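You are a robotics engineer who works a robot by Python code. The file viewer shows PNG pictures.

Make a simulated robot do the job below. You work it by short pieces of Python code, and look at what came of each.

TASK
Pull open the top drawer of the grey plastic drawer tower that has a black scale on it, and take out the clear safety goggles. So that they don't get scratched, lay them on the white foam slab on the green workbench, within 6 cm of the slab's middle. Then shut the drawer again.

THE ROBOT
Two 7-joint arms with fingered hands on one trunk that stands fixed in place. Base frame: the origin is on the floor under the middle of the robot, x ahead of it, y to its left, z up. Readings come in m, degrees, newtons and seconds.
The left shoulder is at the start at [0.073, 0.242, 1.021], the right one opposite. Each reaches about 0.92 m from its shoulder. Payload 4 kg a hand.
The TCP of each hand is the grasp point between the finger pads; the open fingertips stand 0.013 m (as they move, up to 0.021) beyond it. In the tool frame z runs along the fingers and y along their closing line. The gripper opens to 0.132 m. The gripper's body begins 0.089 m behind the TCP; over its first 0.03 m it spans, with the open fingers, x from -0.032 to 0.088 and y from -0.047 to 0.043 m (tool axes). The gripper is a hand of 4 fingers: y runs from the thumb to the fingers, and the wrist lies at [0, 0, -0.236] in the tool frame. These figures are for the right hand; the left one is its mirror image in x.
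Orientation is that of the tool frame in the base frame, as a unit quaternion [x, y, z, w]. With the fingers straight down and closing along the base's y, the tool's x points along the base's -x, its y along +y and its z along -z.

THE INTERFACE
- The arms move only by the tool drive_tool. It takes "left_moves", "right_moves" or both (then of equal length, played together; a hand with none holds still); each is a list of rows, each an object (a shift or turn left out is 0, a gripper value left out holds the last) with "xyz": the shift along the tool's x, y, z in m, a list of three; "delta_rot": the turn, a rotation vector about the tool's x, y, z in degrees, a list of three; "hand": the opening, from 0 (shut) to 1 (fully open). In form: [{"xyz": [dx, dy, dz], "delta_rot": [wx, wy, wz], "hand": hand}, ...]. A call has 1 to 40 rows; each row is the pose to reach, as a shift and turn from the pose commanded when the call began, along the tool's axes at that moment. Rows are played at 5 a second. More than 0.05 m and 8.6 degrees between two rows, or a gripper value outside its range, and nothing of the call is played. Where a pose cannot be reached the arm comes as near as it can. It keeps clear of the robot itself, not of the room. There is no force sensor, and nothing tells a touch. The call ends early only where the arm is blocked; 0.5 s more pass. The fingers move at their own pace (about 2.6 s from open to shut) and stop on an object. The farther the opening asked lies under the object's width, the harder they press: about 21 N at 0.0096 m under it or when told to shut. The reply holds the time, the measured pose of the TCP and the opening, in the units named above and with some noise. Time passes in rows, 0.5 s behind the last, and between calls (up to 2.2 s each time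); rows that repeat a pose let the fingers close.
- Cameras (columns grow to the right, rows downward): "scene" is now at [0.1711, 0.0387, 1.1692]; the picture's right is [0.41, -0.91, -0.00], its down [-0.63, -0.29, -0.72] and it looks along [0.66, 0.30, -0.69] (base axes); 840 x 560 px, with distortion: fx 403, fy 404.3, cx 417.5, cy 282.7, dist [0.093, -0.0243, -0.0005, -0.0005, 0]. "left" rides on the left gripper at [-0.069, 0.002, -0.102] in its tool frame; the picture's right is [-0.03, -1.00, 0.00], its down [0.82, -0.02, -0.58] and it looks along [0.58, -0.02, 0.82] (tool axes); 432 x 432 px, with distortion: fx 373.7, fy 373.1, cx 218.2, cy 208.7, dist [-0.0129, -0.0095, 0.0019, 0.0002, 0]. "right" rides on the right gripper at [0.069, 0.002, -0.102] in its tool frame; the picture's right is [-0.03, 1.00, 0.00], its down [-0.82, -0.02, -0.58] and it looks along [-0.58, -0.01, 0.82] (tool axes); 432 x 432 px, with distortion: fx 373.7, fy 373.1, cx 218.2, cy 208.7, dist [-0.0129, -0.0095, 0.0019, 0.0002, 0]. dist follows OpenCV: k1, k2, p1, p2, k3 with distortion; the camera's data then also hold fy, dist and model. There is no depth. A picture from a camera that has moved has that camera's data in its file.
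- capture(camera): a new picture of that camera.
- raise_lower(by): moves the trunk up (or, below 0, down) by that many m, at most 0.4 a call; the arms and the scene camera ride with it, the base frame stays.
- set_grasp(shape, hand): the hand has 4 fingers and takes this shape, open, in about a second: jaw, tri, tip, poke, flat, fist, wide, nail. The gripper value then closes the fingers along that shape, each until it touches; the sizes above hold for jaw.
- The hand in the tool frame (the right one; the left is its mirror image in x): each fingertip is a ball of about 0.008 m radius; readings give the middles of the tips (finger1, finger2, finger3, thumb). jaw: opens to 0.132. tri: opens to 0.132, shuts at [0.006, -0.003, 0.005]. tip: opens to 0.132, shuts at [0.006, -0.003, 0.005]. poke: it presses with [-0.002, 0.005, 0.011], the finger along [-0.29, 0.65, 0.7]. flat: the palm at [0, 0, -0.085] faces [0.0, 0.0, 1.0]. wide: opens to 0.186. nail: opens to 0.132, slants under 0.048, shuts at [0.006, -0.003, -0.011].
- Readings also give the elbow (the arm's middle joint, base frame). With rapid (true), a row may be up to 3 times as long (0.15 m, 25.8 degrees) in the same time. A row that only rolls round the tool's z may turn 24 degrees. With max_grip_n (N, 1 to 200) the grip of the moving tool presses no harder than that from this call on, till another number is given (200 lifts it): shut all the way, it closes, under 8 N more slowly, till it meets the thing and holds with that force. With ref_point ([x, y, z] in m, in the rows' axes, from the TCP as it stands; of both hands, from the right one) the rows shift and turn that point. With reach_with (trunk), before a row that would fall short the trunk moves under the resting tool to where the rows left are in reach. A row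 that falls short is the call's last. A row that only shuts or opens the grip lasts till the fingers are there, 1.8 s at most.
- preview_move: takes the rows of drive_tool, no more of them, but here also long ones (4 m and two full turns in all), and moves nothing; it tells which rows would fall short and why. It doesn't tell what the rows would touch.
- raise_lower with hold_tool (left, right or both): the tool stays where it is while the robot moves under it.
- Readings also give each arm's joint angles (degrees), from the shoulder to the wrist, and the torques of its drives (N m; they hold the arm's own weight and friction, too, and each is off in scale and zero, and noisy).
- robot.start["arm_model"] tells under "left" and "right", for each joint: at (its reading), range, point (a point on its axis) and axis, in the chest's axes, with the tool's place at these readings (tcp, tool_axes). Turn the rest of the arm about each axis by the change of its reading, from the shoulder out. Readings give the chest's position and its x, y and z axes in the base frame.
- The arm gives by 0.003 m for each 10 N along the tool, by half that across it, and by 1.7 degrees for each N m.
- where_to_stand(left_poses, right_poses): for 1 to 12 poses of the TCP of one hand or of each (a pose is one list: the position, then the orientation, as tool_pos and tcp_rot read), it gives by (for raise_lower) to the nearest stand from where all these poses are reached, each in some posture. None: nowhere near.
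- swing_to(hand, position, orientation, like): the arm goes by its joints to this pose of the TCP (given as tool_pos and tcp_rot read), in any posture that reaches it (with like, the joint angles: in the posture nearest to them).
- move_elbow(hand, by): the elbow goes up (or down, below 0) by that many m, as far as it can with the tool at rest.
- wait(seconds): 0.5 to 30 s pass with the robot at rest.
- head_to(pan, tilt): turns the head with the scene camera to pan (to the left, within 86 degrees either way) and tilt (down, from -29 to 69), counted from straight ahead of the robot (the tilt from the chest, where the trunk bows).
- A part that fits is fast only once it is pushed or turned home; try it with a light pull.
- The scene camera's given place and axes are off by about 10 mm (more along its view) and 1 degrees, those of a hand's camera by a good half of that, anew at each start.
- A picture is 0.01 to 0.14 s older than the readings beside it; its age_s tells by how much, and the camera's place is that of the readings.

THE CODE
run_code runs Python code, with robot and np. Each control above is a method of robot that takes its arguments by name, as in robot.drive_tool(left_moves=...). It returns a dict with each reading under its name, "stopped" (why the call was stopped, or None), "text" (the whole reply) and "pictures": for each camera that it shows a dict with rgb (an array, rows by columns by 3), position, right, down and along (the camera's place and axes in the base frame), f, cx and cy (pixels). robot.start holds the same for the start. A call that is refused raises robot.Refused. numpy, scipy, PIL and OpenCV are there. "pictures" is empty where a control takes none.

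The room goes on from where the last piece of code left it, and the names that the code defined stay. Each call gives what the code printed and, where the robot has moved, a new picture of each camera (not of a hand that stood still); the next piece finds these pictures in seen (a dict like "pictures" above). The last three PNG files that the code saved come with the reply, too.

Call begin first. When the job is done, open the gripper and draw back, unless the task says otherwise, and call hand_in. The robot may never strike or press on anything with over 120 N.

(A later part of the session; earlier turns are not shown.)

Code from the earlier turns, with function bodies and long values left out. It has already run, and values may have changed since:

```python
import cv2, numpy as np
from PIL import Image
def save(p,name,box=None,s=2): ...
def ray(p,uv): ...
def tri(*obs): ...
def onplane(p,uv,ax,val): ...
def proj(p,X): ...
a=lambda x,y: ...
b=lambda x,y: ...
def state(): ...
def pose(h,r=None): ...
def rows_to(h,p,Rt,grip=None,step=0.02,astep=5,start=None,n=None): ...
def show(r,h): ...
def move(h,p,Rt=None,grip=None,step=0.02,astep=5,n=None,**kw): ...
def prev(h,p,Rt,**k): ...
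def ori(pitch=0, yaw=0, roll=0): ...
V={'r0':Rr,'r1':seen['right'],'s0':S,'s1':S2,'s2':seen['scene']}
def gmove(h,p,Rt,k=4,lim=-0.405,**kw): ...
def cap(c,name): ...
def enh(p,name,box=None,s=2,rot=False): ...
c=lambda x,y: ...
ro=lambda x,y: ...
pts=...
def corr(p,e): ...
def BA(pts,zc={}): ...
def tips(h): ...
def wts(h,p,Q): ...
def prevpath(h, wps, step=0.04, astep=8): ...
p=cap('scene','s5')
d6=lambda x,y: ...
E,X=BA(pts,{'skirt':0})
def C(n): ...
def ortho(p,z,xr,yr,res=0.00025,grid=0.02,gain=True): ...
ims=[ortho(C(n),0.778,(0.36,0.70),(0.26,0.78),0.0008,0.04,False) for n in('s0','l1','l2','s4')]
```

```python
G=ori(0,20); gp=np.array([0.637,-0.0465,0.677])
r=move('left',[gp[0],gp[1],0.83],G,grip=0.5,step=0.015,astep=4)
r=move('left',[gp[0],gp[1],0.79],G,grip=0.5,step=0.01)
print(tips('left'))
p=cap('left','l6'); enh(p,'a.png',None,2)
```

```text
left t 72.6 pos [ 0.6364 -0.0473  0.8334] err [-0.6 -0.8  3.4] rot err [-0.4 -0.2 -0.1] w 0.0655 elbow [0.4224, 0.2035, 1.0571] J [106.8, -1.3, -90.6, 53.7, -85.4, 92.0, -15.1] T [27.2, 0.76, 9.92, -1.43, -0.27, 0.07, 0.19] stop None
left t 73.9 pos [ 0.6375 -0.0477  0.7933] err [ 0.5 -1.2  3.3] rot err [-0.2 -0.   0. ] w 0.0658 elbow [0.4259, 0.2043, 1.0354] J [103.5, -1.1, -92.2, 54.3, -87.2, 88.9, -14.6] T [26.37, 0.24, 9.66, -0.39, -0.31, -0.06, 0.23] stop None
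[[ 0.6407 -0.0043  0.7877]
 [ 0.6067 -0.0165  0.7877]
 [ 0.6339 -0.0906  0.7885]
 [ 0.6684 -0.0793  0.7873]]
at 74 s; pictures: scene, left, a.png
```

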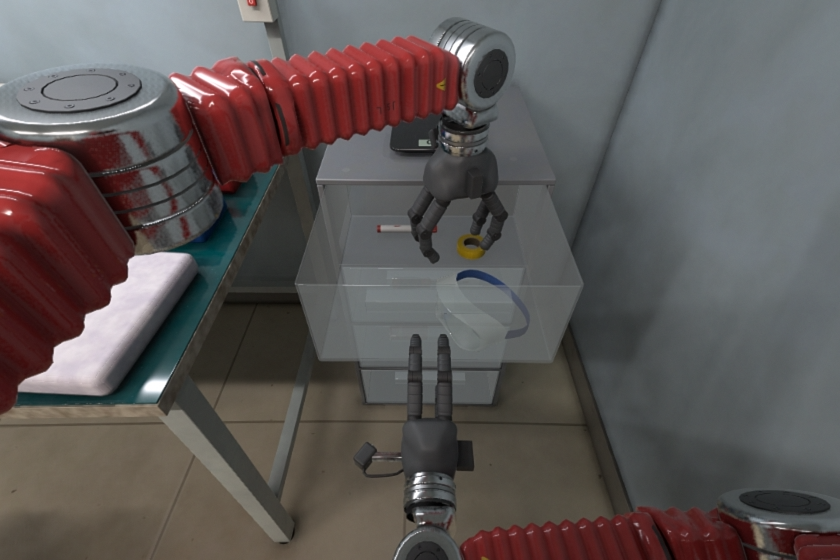

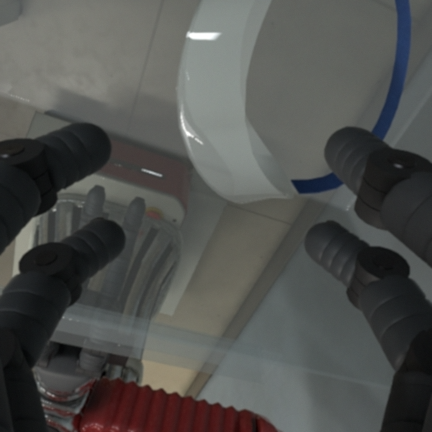

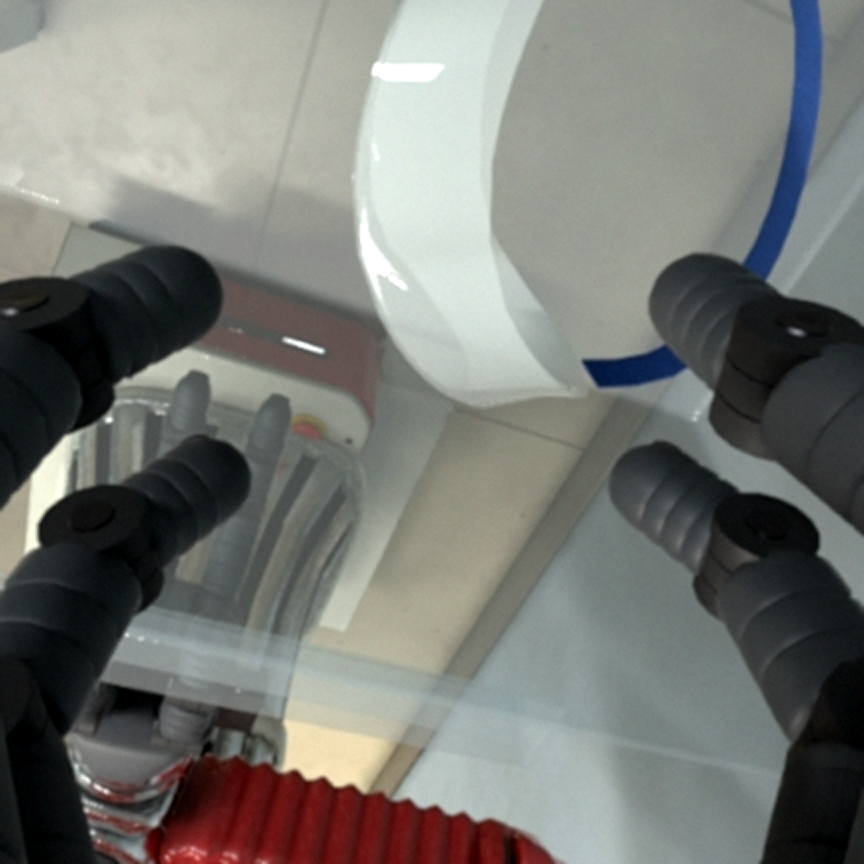

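```python
r=move('left',[gp[0],gp[1],0.70],G,grip=0.5,step=0.01)
print(tips('left'))
p=cap('left','l7'); enh(p,'a.png',None,2)
p=cap('right','r11'); enh(p,'b.png',None,2.5)
print(proj(C('r11'),tips('left'))*2.5)
```

```text
left t 76.4 pos [ 0.6368 -0.0463  0.7017] err [-0.2  0.2  1.7] rot err [-0.2 -0.   0. ] w 0.0658 elbow [0.4234, 0.1991, 0.9893] J [96.0, -2.1, -95.8, 52.1, -91.1, 81.8, -15.5] T [27.08, -0.62, 8.92, -0.19, -0.25, -0.08, 0.19] stop None
[[ 0.64   -0.0029  0.6961]
 [ 0.606  -0.0151  0.6961]
 [ 0.6332 -0.0892  0.6969]
 [ 0.6677 -0.0779  0.6957]]
[[630.3059 135.8435]
 [638.6342 227.4911]
 [628.0762 438.7735]
 [618.4765 354.1442]]
at 76 s; pictures: scene, left, a.png, b.png
```

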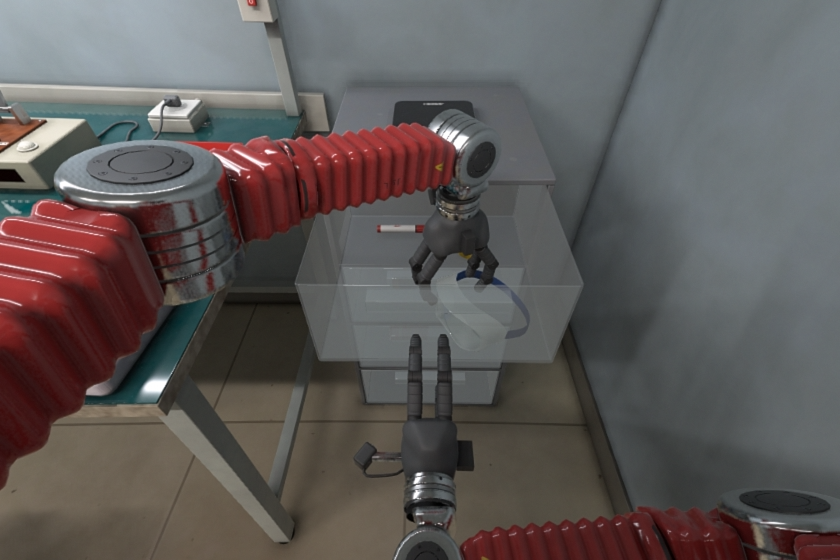

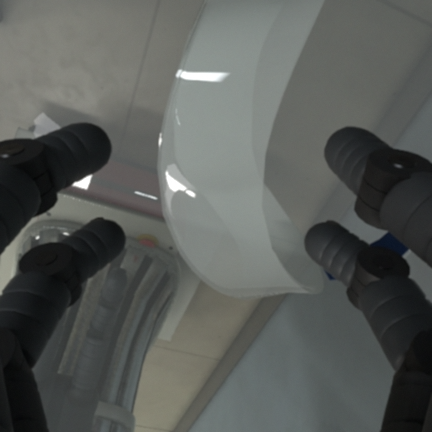

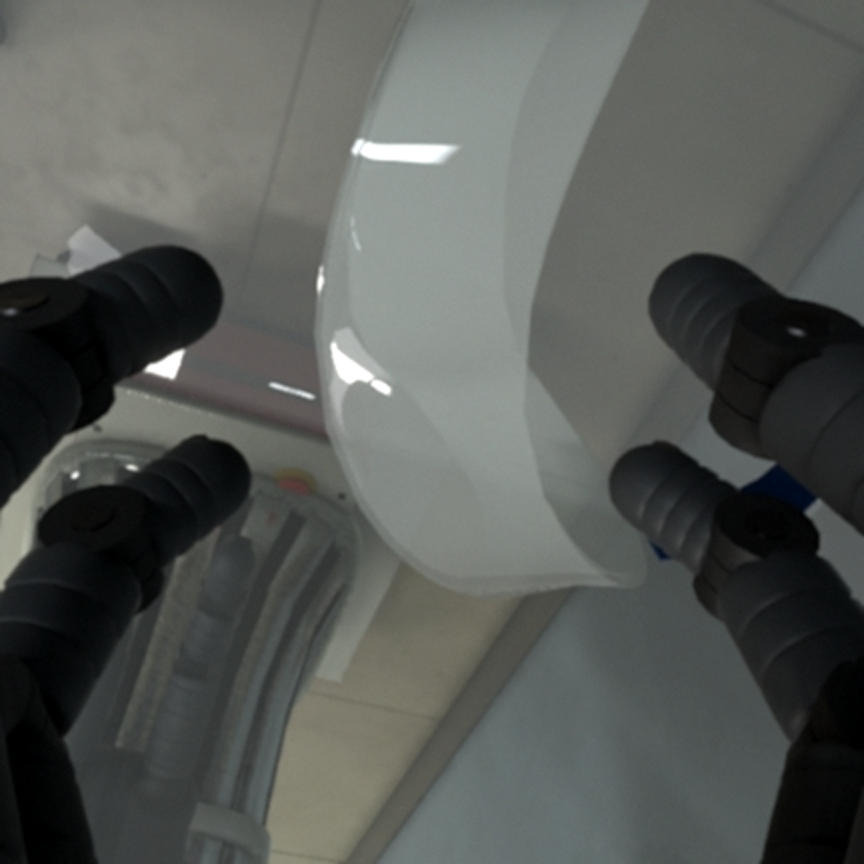

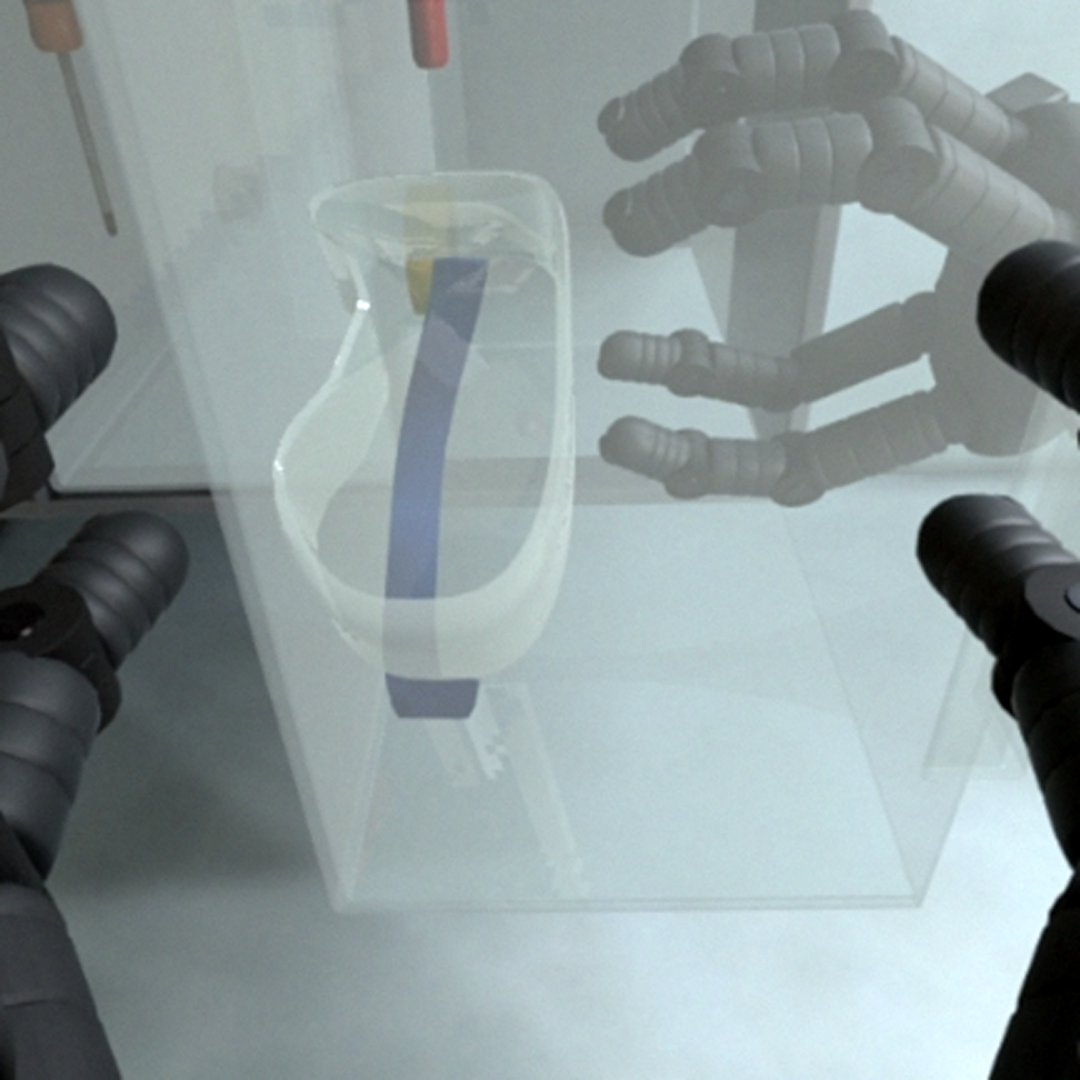

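```python
r=move('left',[gp[0],gp[1],0.674],G,grip=0.5,step=0.006)
print(tips('left'))
p=cap('left','l8'); enh(p,'a.png',None,2)
r=move('left',[gp[0],gp[1],0.674],G,grip=0.0,n=10,max_grip_n=8)
print(tips('left'),r['left_fingertips'])
p=cap('left','l9'); enh(p,'b.png',None,2)
p=cap('right','r12'); enh(p,'c.png',None,2.5)
```

```text
left t 77.8 pos [ 0.6365 -0.0491  0.6776] err [-0.5 -2.6  3.6] rot err [-0.2 -0.   0. ] w 0.0658 elbow [0.4207, 0.1927, 0.9721] J [93.8, -3.0, -96.7, 50.0, -92.1, 79.8, -16.4] T [26.77, -0.2, 8.63, 0.09, -0.32, -0.04, 0.18] stop None
[[ 0.6397 -0.0057  0.672 ]
 [ 0.6057 -0.0179  0.672 ]
 [ 0.6329 -0.092   0.6728]
 [ 0.6674 -0.0807  0.6716]]
left t 80.7 pos [ 0.6366 -0.0489  0.6773] err [-0.4 -2.4  3.3] rot err [-0.3 -0.3 -0.1] w 0.0401 elbow [0.4207, 0.1927, 0.9721] J [93.7, -3.0, -96.7, 50.0, -92.1, 79.7, -16.3] T [27.65, -0.77, 8.91, -0.64, -0.29, 0.07, 0.2] stop None
[[ 0.644  -0.017   0.6722]
 [ 0.6099 -0.0279  0.6725]
 [ 0.6286 -0.0795  0.6723]
 [ 0.6626 -0.0679  0.6722]] [[-0.0178, 0.0275, 0.005], [0.0179, 0.0289, 0.0046], [0.018, -0.026, 0.0051], [-0.0179, -0.0267, 0.0053]]
at 81 s; pictures: scene, left, a.png, b.png, c.png
```

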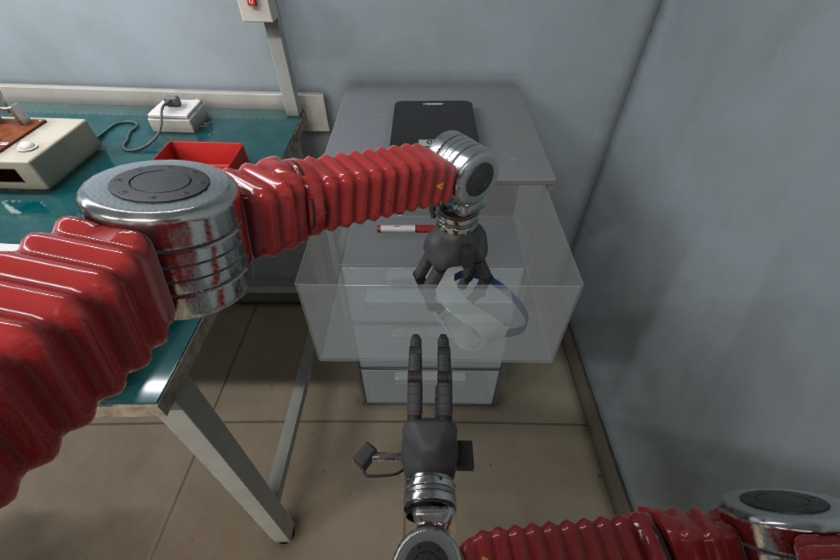

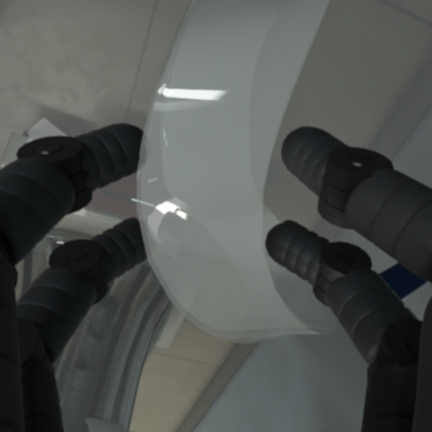

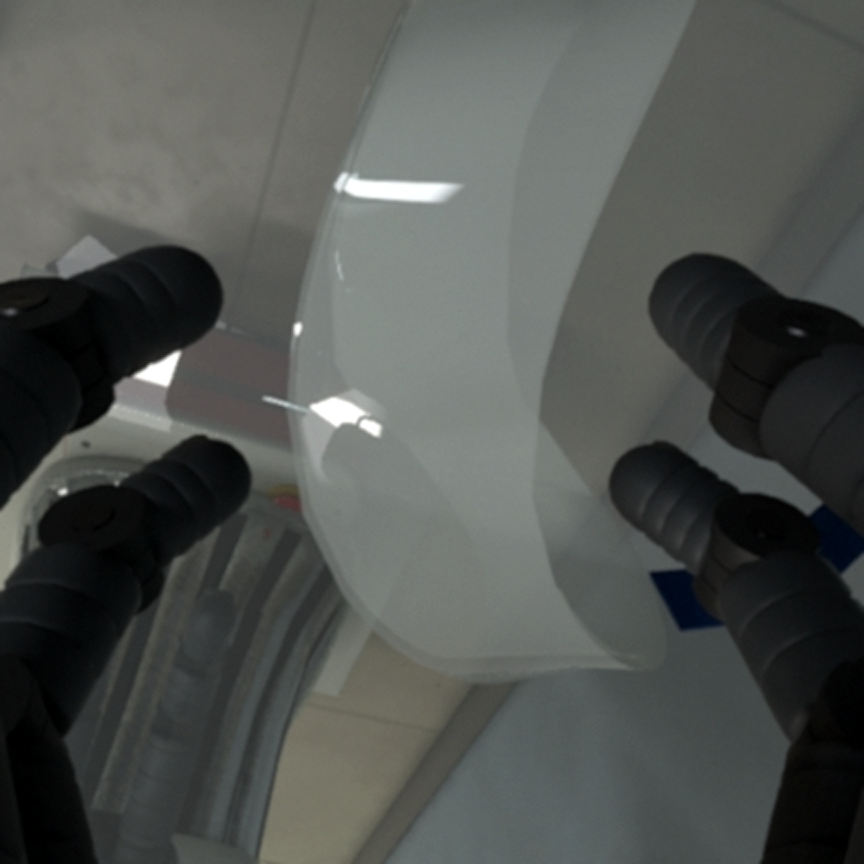

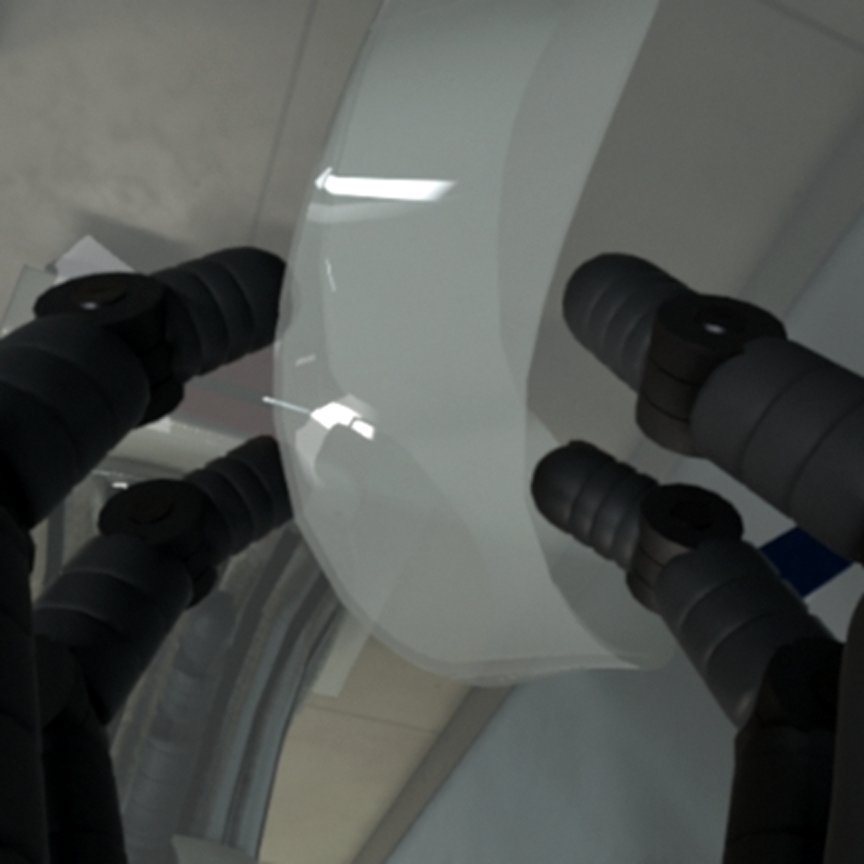

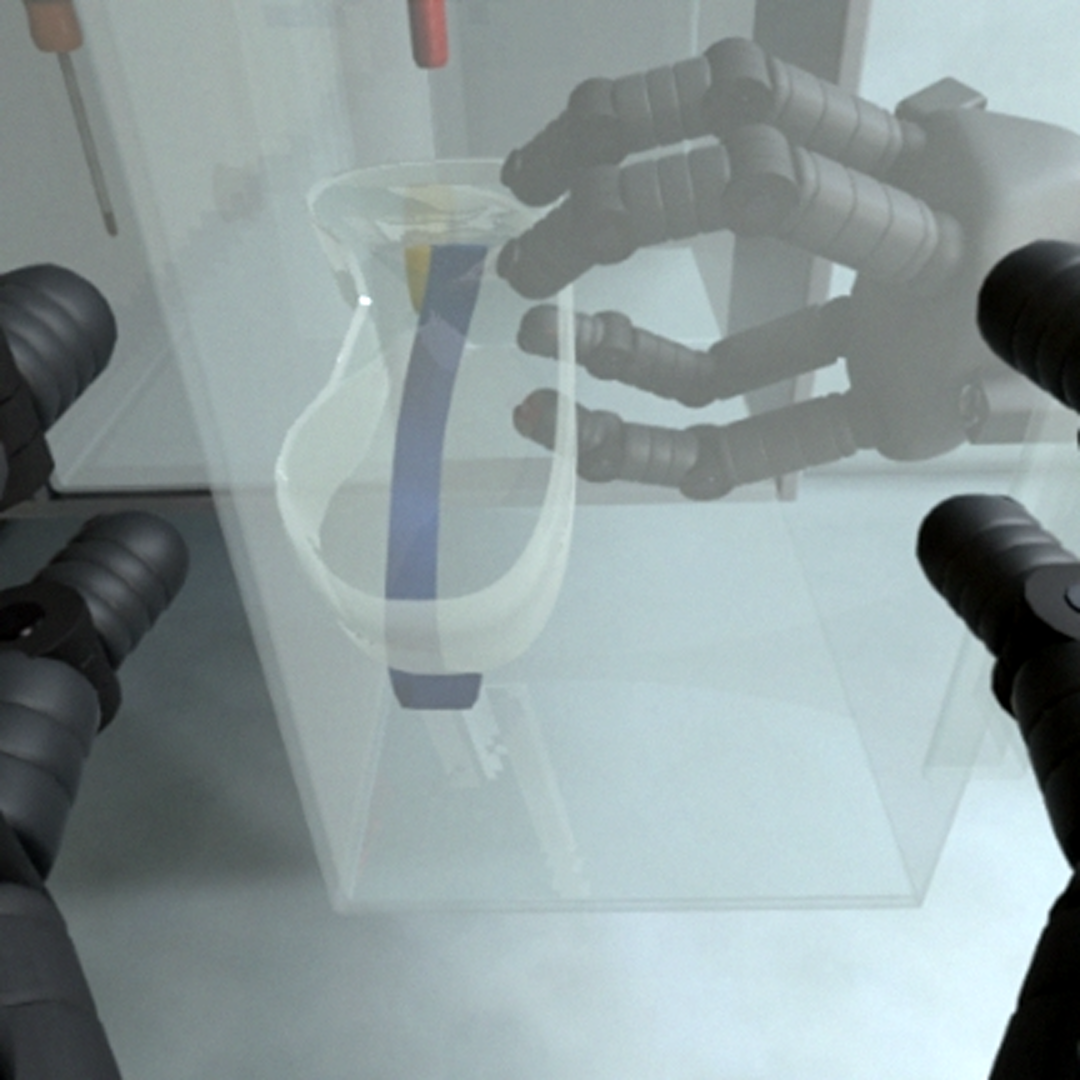

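```python
r=move('left',[gp[0],gp[1],0.674],G,grip=0.43,n=5)
r=move('left',[gp[0],gp[1],0.667],G,grip=0.43,n=3)
r=move('left',[gp[0],gp[1],0.667],G,grip=0.0,n=8,max_grip_n=10)
print(tips('left'),r['left_fingertips'])
zg=r['left_tool_pos'][2]; pg=pose('left')
p=cap('left','l10'); enh(p,'a.png',None,2)
p=cap('right','r13')
r=move('left',[gp[0]+0.008,gp[1],0.69],G,step=0.005)
p=cap('left','l11'); enh(p,'b.png',None,2)
p=cap('right','r14'); enh(p,'c.png',None,2.5)
```

```text
left t 82.9 pos [ 0.6365 -0.0489  0.6775] err [-0.5 -2.4  3.5] rot err [-0.3 -0.3  0. ] w 0.0566 elbow [0.4207, 0.1927, 0.9721] J [93.8, -3.0, -96.7, 50.0, -92.1, 79.8, -16.3] T [27.78, -0.84, 8.68, -0.56, -0.25, -0.01, 0.14] stop None
left t 84.0 pos [ 0.6373 -0.0492  0.6691] err [ 0.3 -2.7  2.1] rot err [-0.3 -0.3  0. ] w 0.0566 elbow [0.4211, 0.1909, 0.9674] J [93.1, -3.3, -96.9, 49.1, -92.3, 79.2, -16.8] T [26.9, -0.81, 8.95, -0.34, -0.41, -0.11, 0.11] stop None
left t 86.7 pos [ 0.6373 -0.0491  0.669 ] err [ 0.3 -2.6  2. ] rot err [-0.3 -0.2  0. ] w 0.0399 elbow [0.4204, 0.1951, 0.9688] J [93.1, -3.3, -96.9, 49.2, -92.4, 79.2, -16.7] T [27.9, -1.26, 9.2, -0.35, -0.25, -0.04, 0.1] stop None
[[ 0.6446 -0.0166  0.6636]
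 [ 0.611  -0.0282  0.6635]
 [ 0.629  -0.0795  0.6649]
 [ 0.6631 -0.0697  0.6636]] [[-0.018, 0.0281, 0.0052], [0.0175, 0.0287, 0.0053], [0.0182, -0.0257, 0.0042], [-0.0172, -0.0282, 0.0056]]
left t 88.2 pos [ 0.6459 -0.0476  0.6939] err [ 0.9 -1.1  3.9] rot err [-0.3 -0.3  0. ] w 0.0399 elbow [0.4217, 0.189, 0.9815] J [95.0, -3.9, -95.9, 47.5, -91.3, 81.2, -18.2] T [28.37, -1.14, 9.25, -1.26, -0.15, 0.11, 0.14] stop None
at 88 s; pictures: scene, left, a.png, b.png, c.png
```

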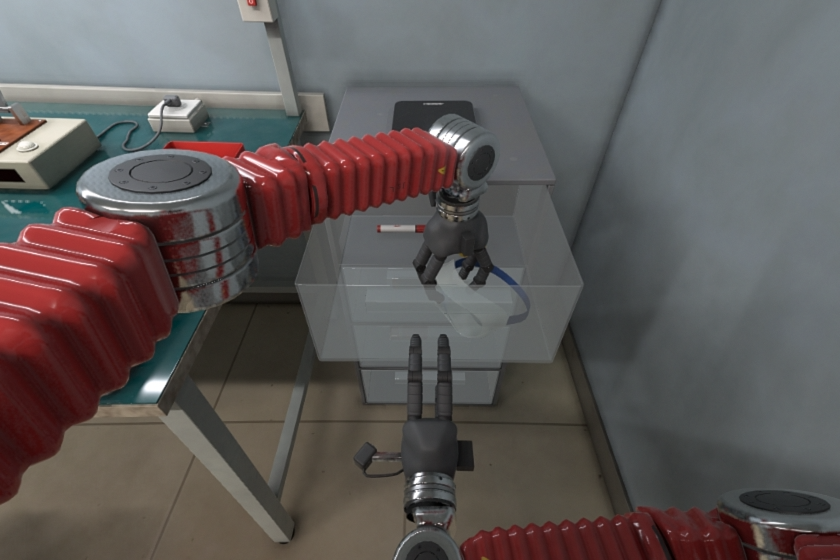

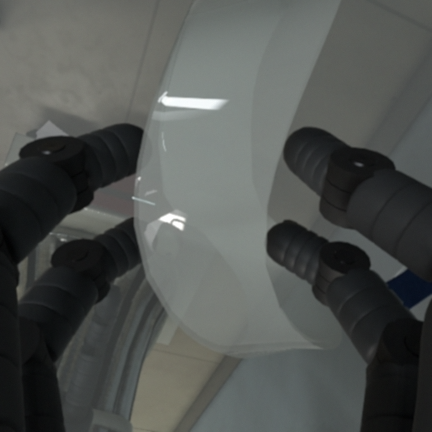

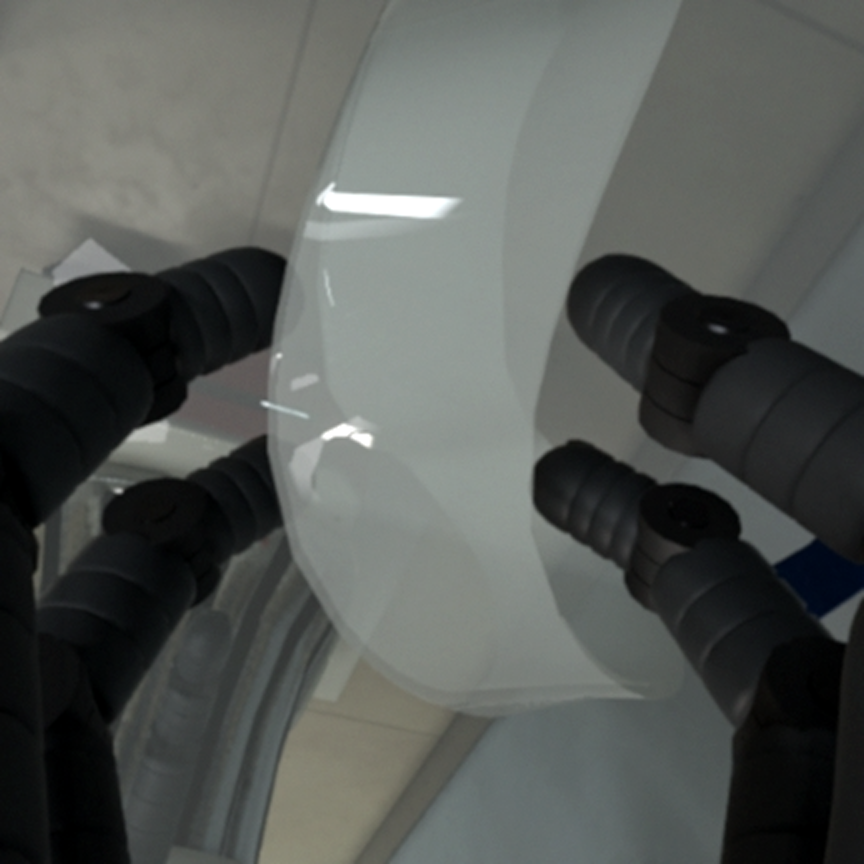

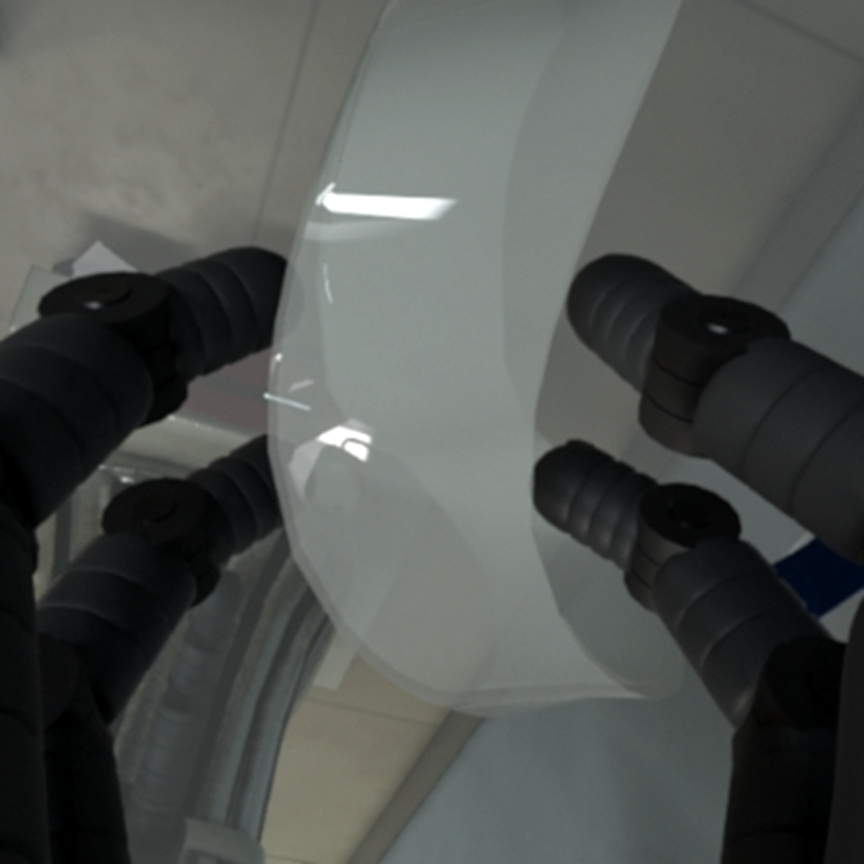

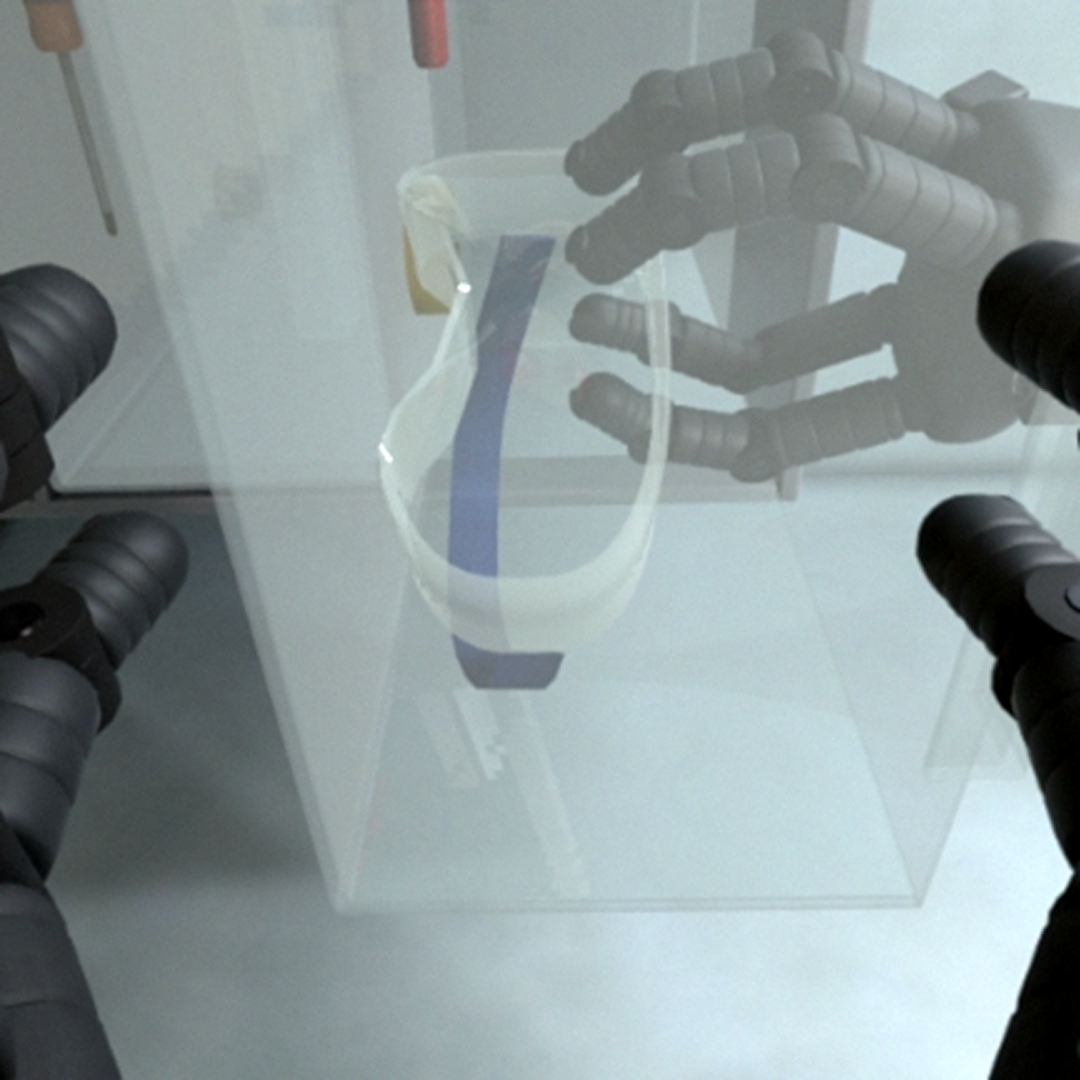

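```python
r=move('left',[0.658,gp[1],0.72],G,step=0.008)
r=move('left',[0.658,-0.04,0.91],G,step=0.015)
def tex(n,z):
    im=ortho(C(n),z,(0.44,0.56),(0.39,0.55),0.001,grid=10,gain=False)[...,1].astype(np.float32)
    im=cv2.GaussianBlur(im,(0,0),2)-cv2.GaussianBlur(im,(0,0),12); return (im-im.mean())/im.std()
for A_,B_ in [('l1','s0'),('l1','s4'),('l2','s0'),('l1','l2')]:
    zs=np.arange(0.765,0.80,0.001); sc=[(tex(A_,z)*tex(B_,z)).mean() for z in zs]
    print(A_,B_,zs[np.argmax(sc)].round(3),max(sc))
```

```text
left t 89.4 pos [ 0.6581 -0.0466  0.7237] err [ 0.1 -0.1  3.7] rot err [-0.3 -0.2  0. ] w 0.0399 elbow [0.4214, 0.1784, 0.9919] J [97.4, -5.3, -94.6, 43.5, -89.9, 83.7, -21.0] T [27.53, -0.75, 8.92, -0.9, -0.16, 0.06, 0.08] stop None
left t 92.4 pos [ 0.6594 -0.0401  0.9127] err [ 1.4 -0.1  2.7] rot err [-0.2 -0.3 -0.1] w 0.0398 elbow [0.4135, 0.1723, 1.0973] J [113.1, -6.4, -87.8, 39.4, -83.4, 99.0, -23.5] T [27.59, 1.12, 7.55, -1.93, -0.27, 0.1, 0.11] stop None
l1 s0 0.79 0.9174113
l1 s4 0.79 0.8997688
l2 s0 0.789 0.9089112
l1 l2 0.789 0.82812846
at 92 s; pictures: scene, left
```

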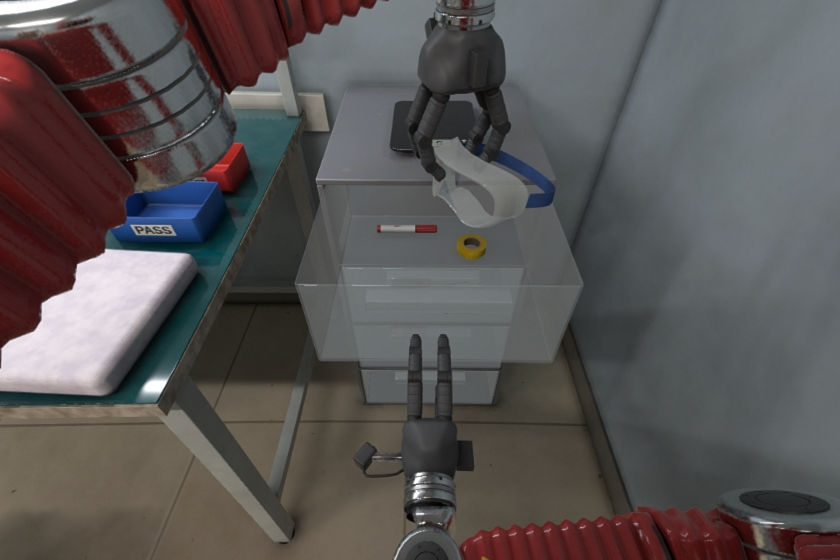

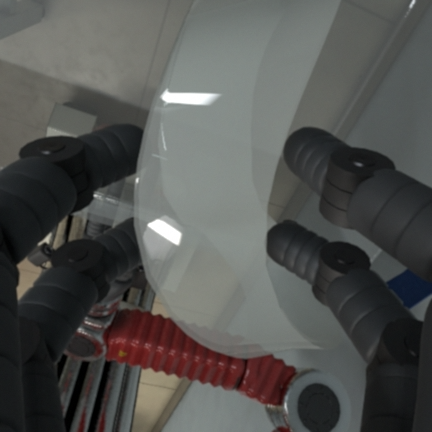

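```python
ims=[ortho(C(n),0.787,(0.36,0.70),(0.26,0.78),0.0008,0.04,False) for n in('s0','l1','l2','s4')]
Image.fromarray(np.vstack([np.hstack(ims[:2]),np.hstack(ims[2:])])).save('b.png')
prevpath('left',[([0.56,0.25,0.915],G),([0.517,0.558,0.915],G),([0.517,0.558,0.85],G)])
r=move('left',[0.57,0.22,0.915],G,step=0.018)
robot.head_to(pan=45,tilt=40)
r=move('left',[0.517,0.555,0.915],G,step=0.018)
```

```text
every row is in reach
left fingertips at the last pose, as now bent (base frame): [[0.524, 0.589, 0.846], [0.49, 0.578, 0.846], [0.509, 0.526, 0.847], [0.544, 0.537, 0.847]]
left t 96.1 pos [0.5701 0.2201 0.9164] err [0.1 0.1 1.4] rot err [-0.2 -0.3 -0.1] w 0.0398 elbow [0.3512, 0.4595, 1.0842] J [114.4, 41.9, -86.6, 93.1, -79.9, 100.9, -17.5] T [22.15, -1.59, 11.43, -2.15, -0.38, -0.08, 0.03] stop None
left t 101.8 pos [0.5151 0.554  0.9166] err [-1.9 -1.   1.6] rot err [-0.3 -0.2 -0.1] w 0.0397 elbow [0.2007, 0.5714, 1.055] J [115.1, 73.0, -85.6, 81.3, -88.5, 107.3, -61.3] T [15.35, -3.0, 11.75, 0.25, -0.3, -0.1, 0.19] stop None
at 102 s; pictures: scene, left, b.png
```

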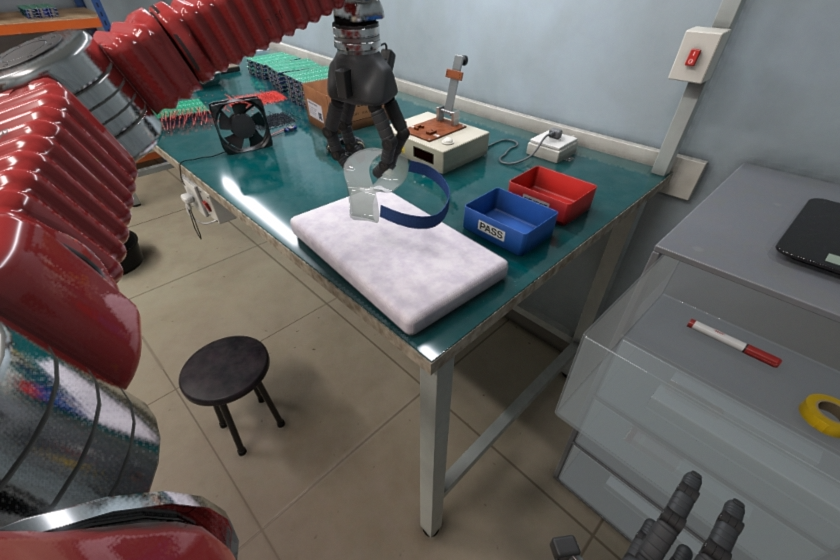

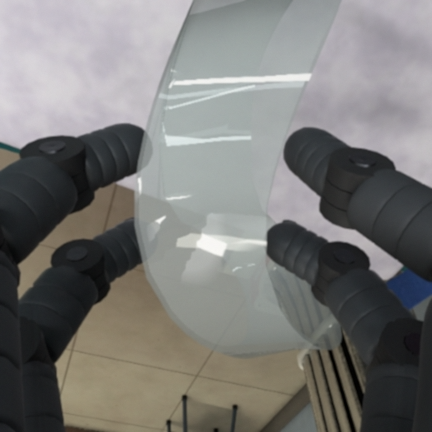

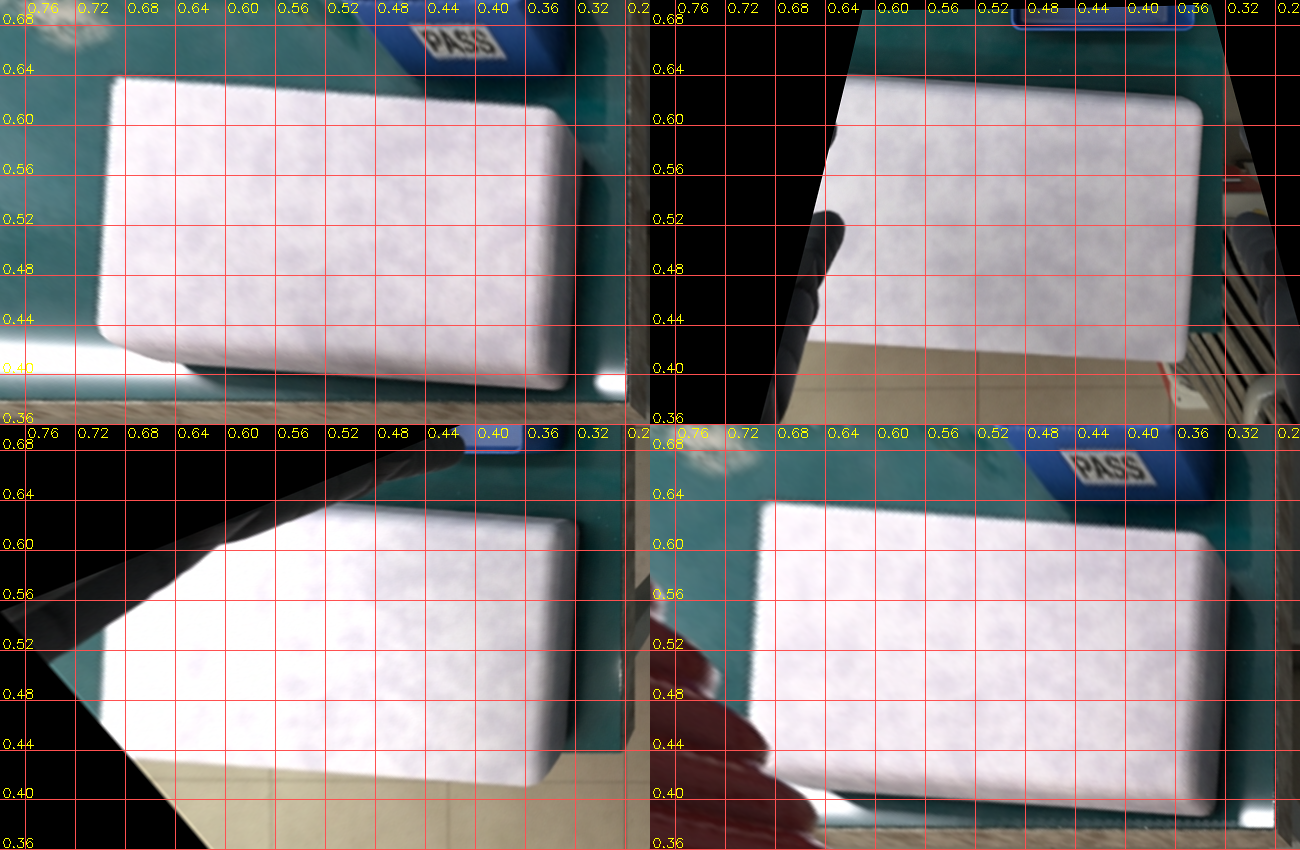

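```python
r=move('left',[0.519,0.553,0.868],G,step=0.008)
p=cap('scene','s6'); enh(p,'a.png',(280,130,520,340),4)
r=move('left',[0.519,0.553,0.852],G,step=0.003)
p=cap('scene','s7'); enh(p,'b.png',(280,130,520,340),4)
```

```text
left t 104.2 pos [0.519  0.5507 0.8708] err [ 0.  -2.3  2.8] rot err [-0.2 -0.2 -0.1] w 0.0397 elbow [0.1948, 0.5761, 1.0424] J [110.0, 74.2, -86.6, 83.6, -88.9, 101.3, -60.4] T [16.42, -1.96, 12.17, -0.43, -0.17, -0.01, 0.1] stop None
left t 105.9 pos [0.5191 0.5525 0.8535] err [ 0.1 -0.5  1.5] rot err [-0.2 -0.2 -0.1] w 0.0397 elbow [0.1911, 0.5733, 1.0436] J [112.0, 74.7, -91.2, 84.1, -88.1, 98.6, -60.5] T [15.35, -2.45, 12.3, -0.76, -0.22, -0.01, 0.18] stop None
at 106 s; pictures: scene, left, a.png, b.png
```

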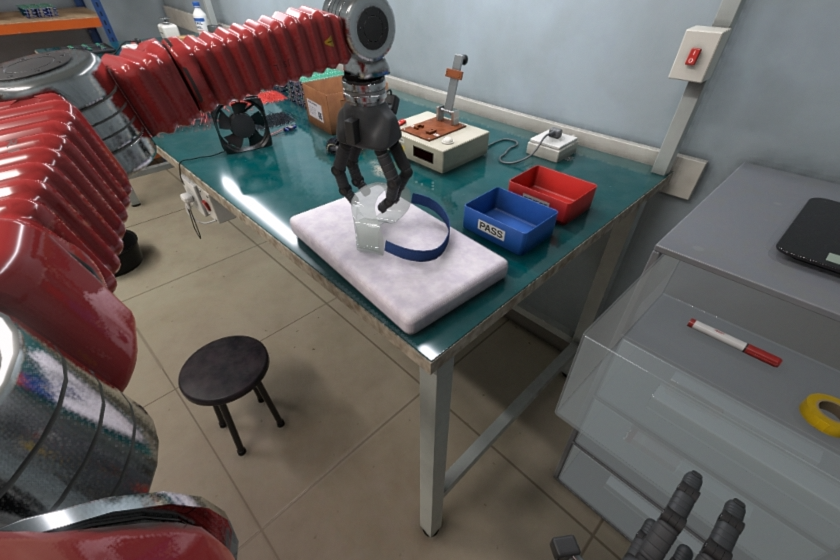

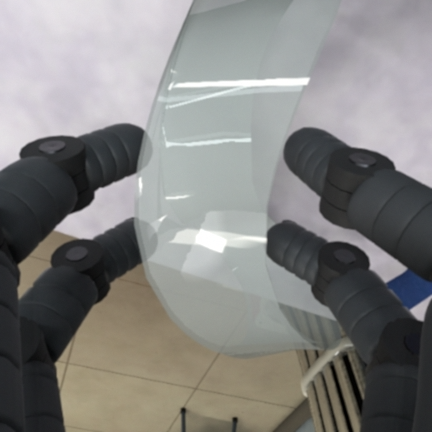

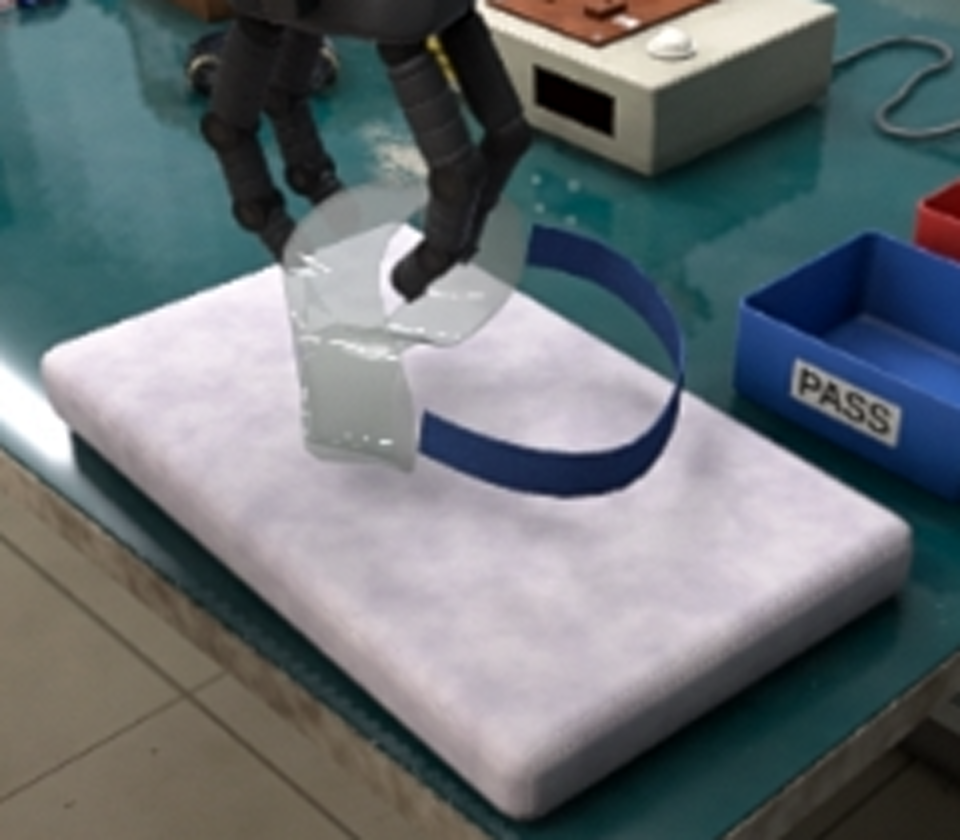

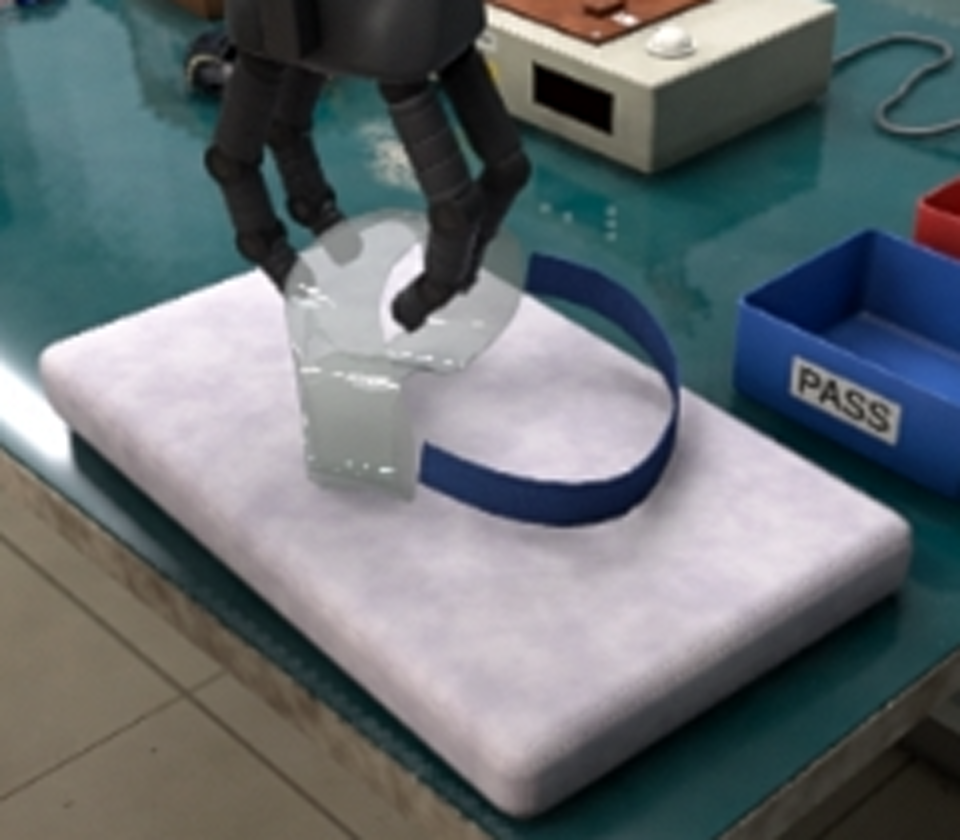

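```python
a0=cap('left','l12')
r=move('left',[0.519,0.553,0.8495],G,n=3)
a1=cap('left','l13')
r=move('left',[0.519,0.553,0.8495],G,grip=0.55,n=8)
a2=cap('left','l14')
Image.fromarray(np.hstack([a0['rgb'],a1['rgb'],a2['rgb']])).save('a.png')
p=cap('scene','s8'); enh(p,'b.png',(280,130,520,340),4)
```

```text
left t 107.0 pos [0.5193 0.5517 0.8535] err [ 0.3 -1.3  4. ] rot err [-0.2 -0.3 -0.1] w 0.0392 elbow [0.1928, 0.5767, 1.0372] J [111.7, 74.8, -91.3, 84.1, -88.1, 98.2, -60.5] T [14.98, -2.35, 11.77, -1.04, -0.26, -0.02, 0.2] stop None
left t 110.0 pos [0.5193 0.5517 0.8534] err [ 0.3 -1.3  3.9] rot err [-0.2 -0.2 -0.1] w 0.0734 elbow [0.1928, 0.5767, 1.0372] J [111.7, 74.8, -91.3, 84.1, -88.1, 98.3, -60.5] T [15.24, -2.8, 12.08, -1.12, -0.21, 0.03, 0.2] stop None
at 110 s; pictures: scene, left, a.png, b.png
```

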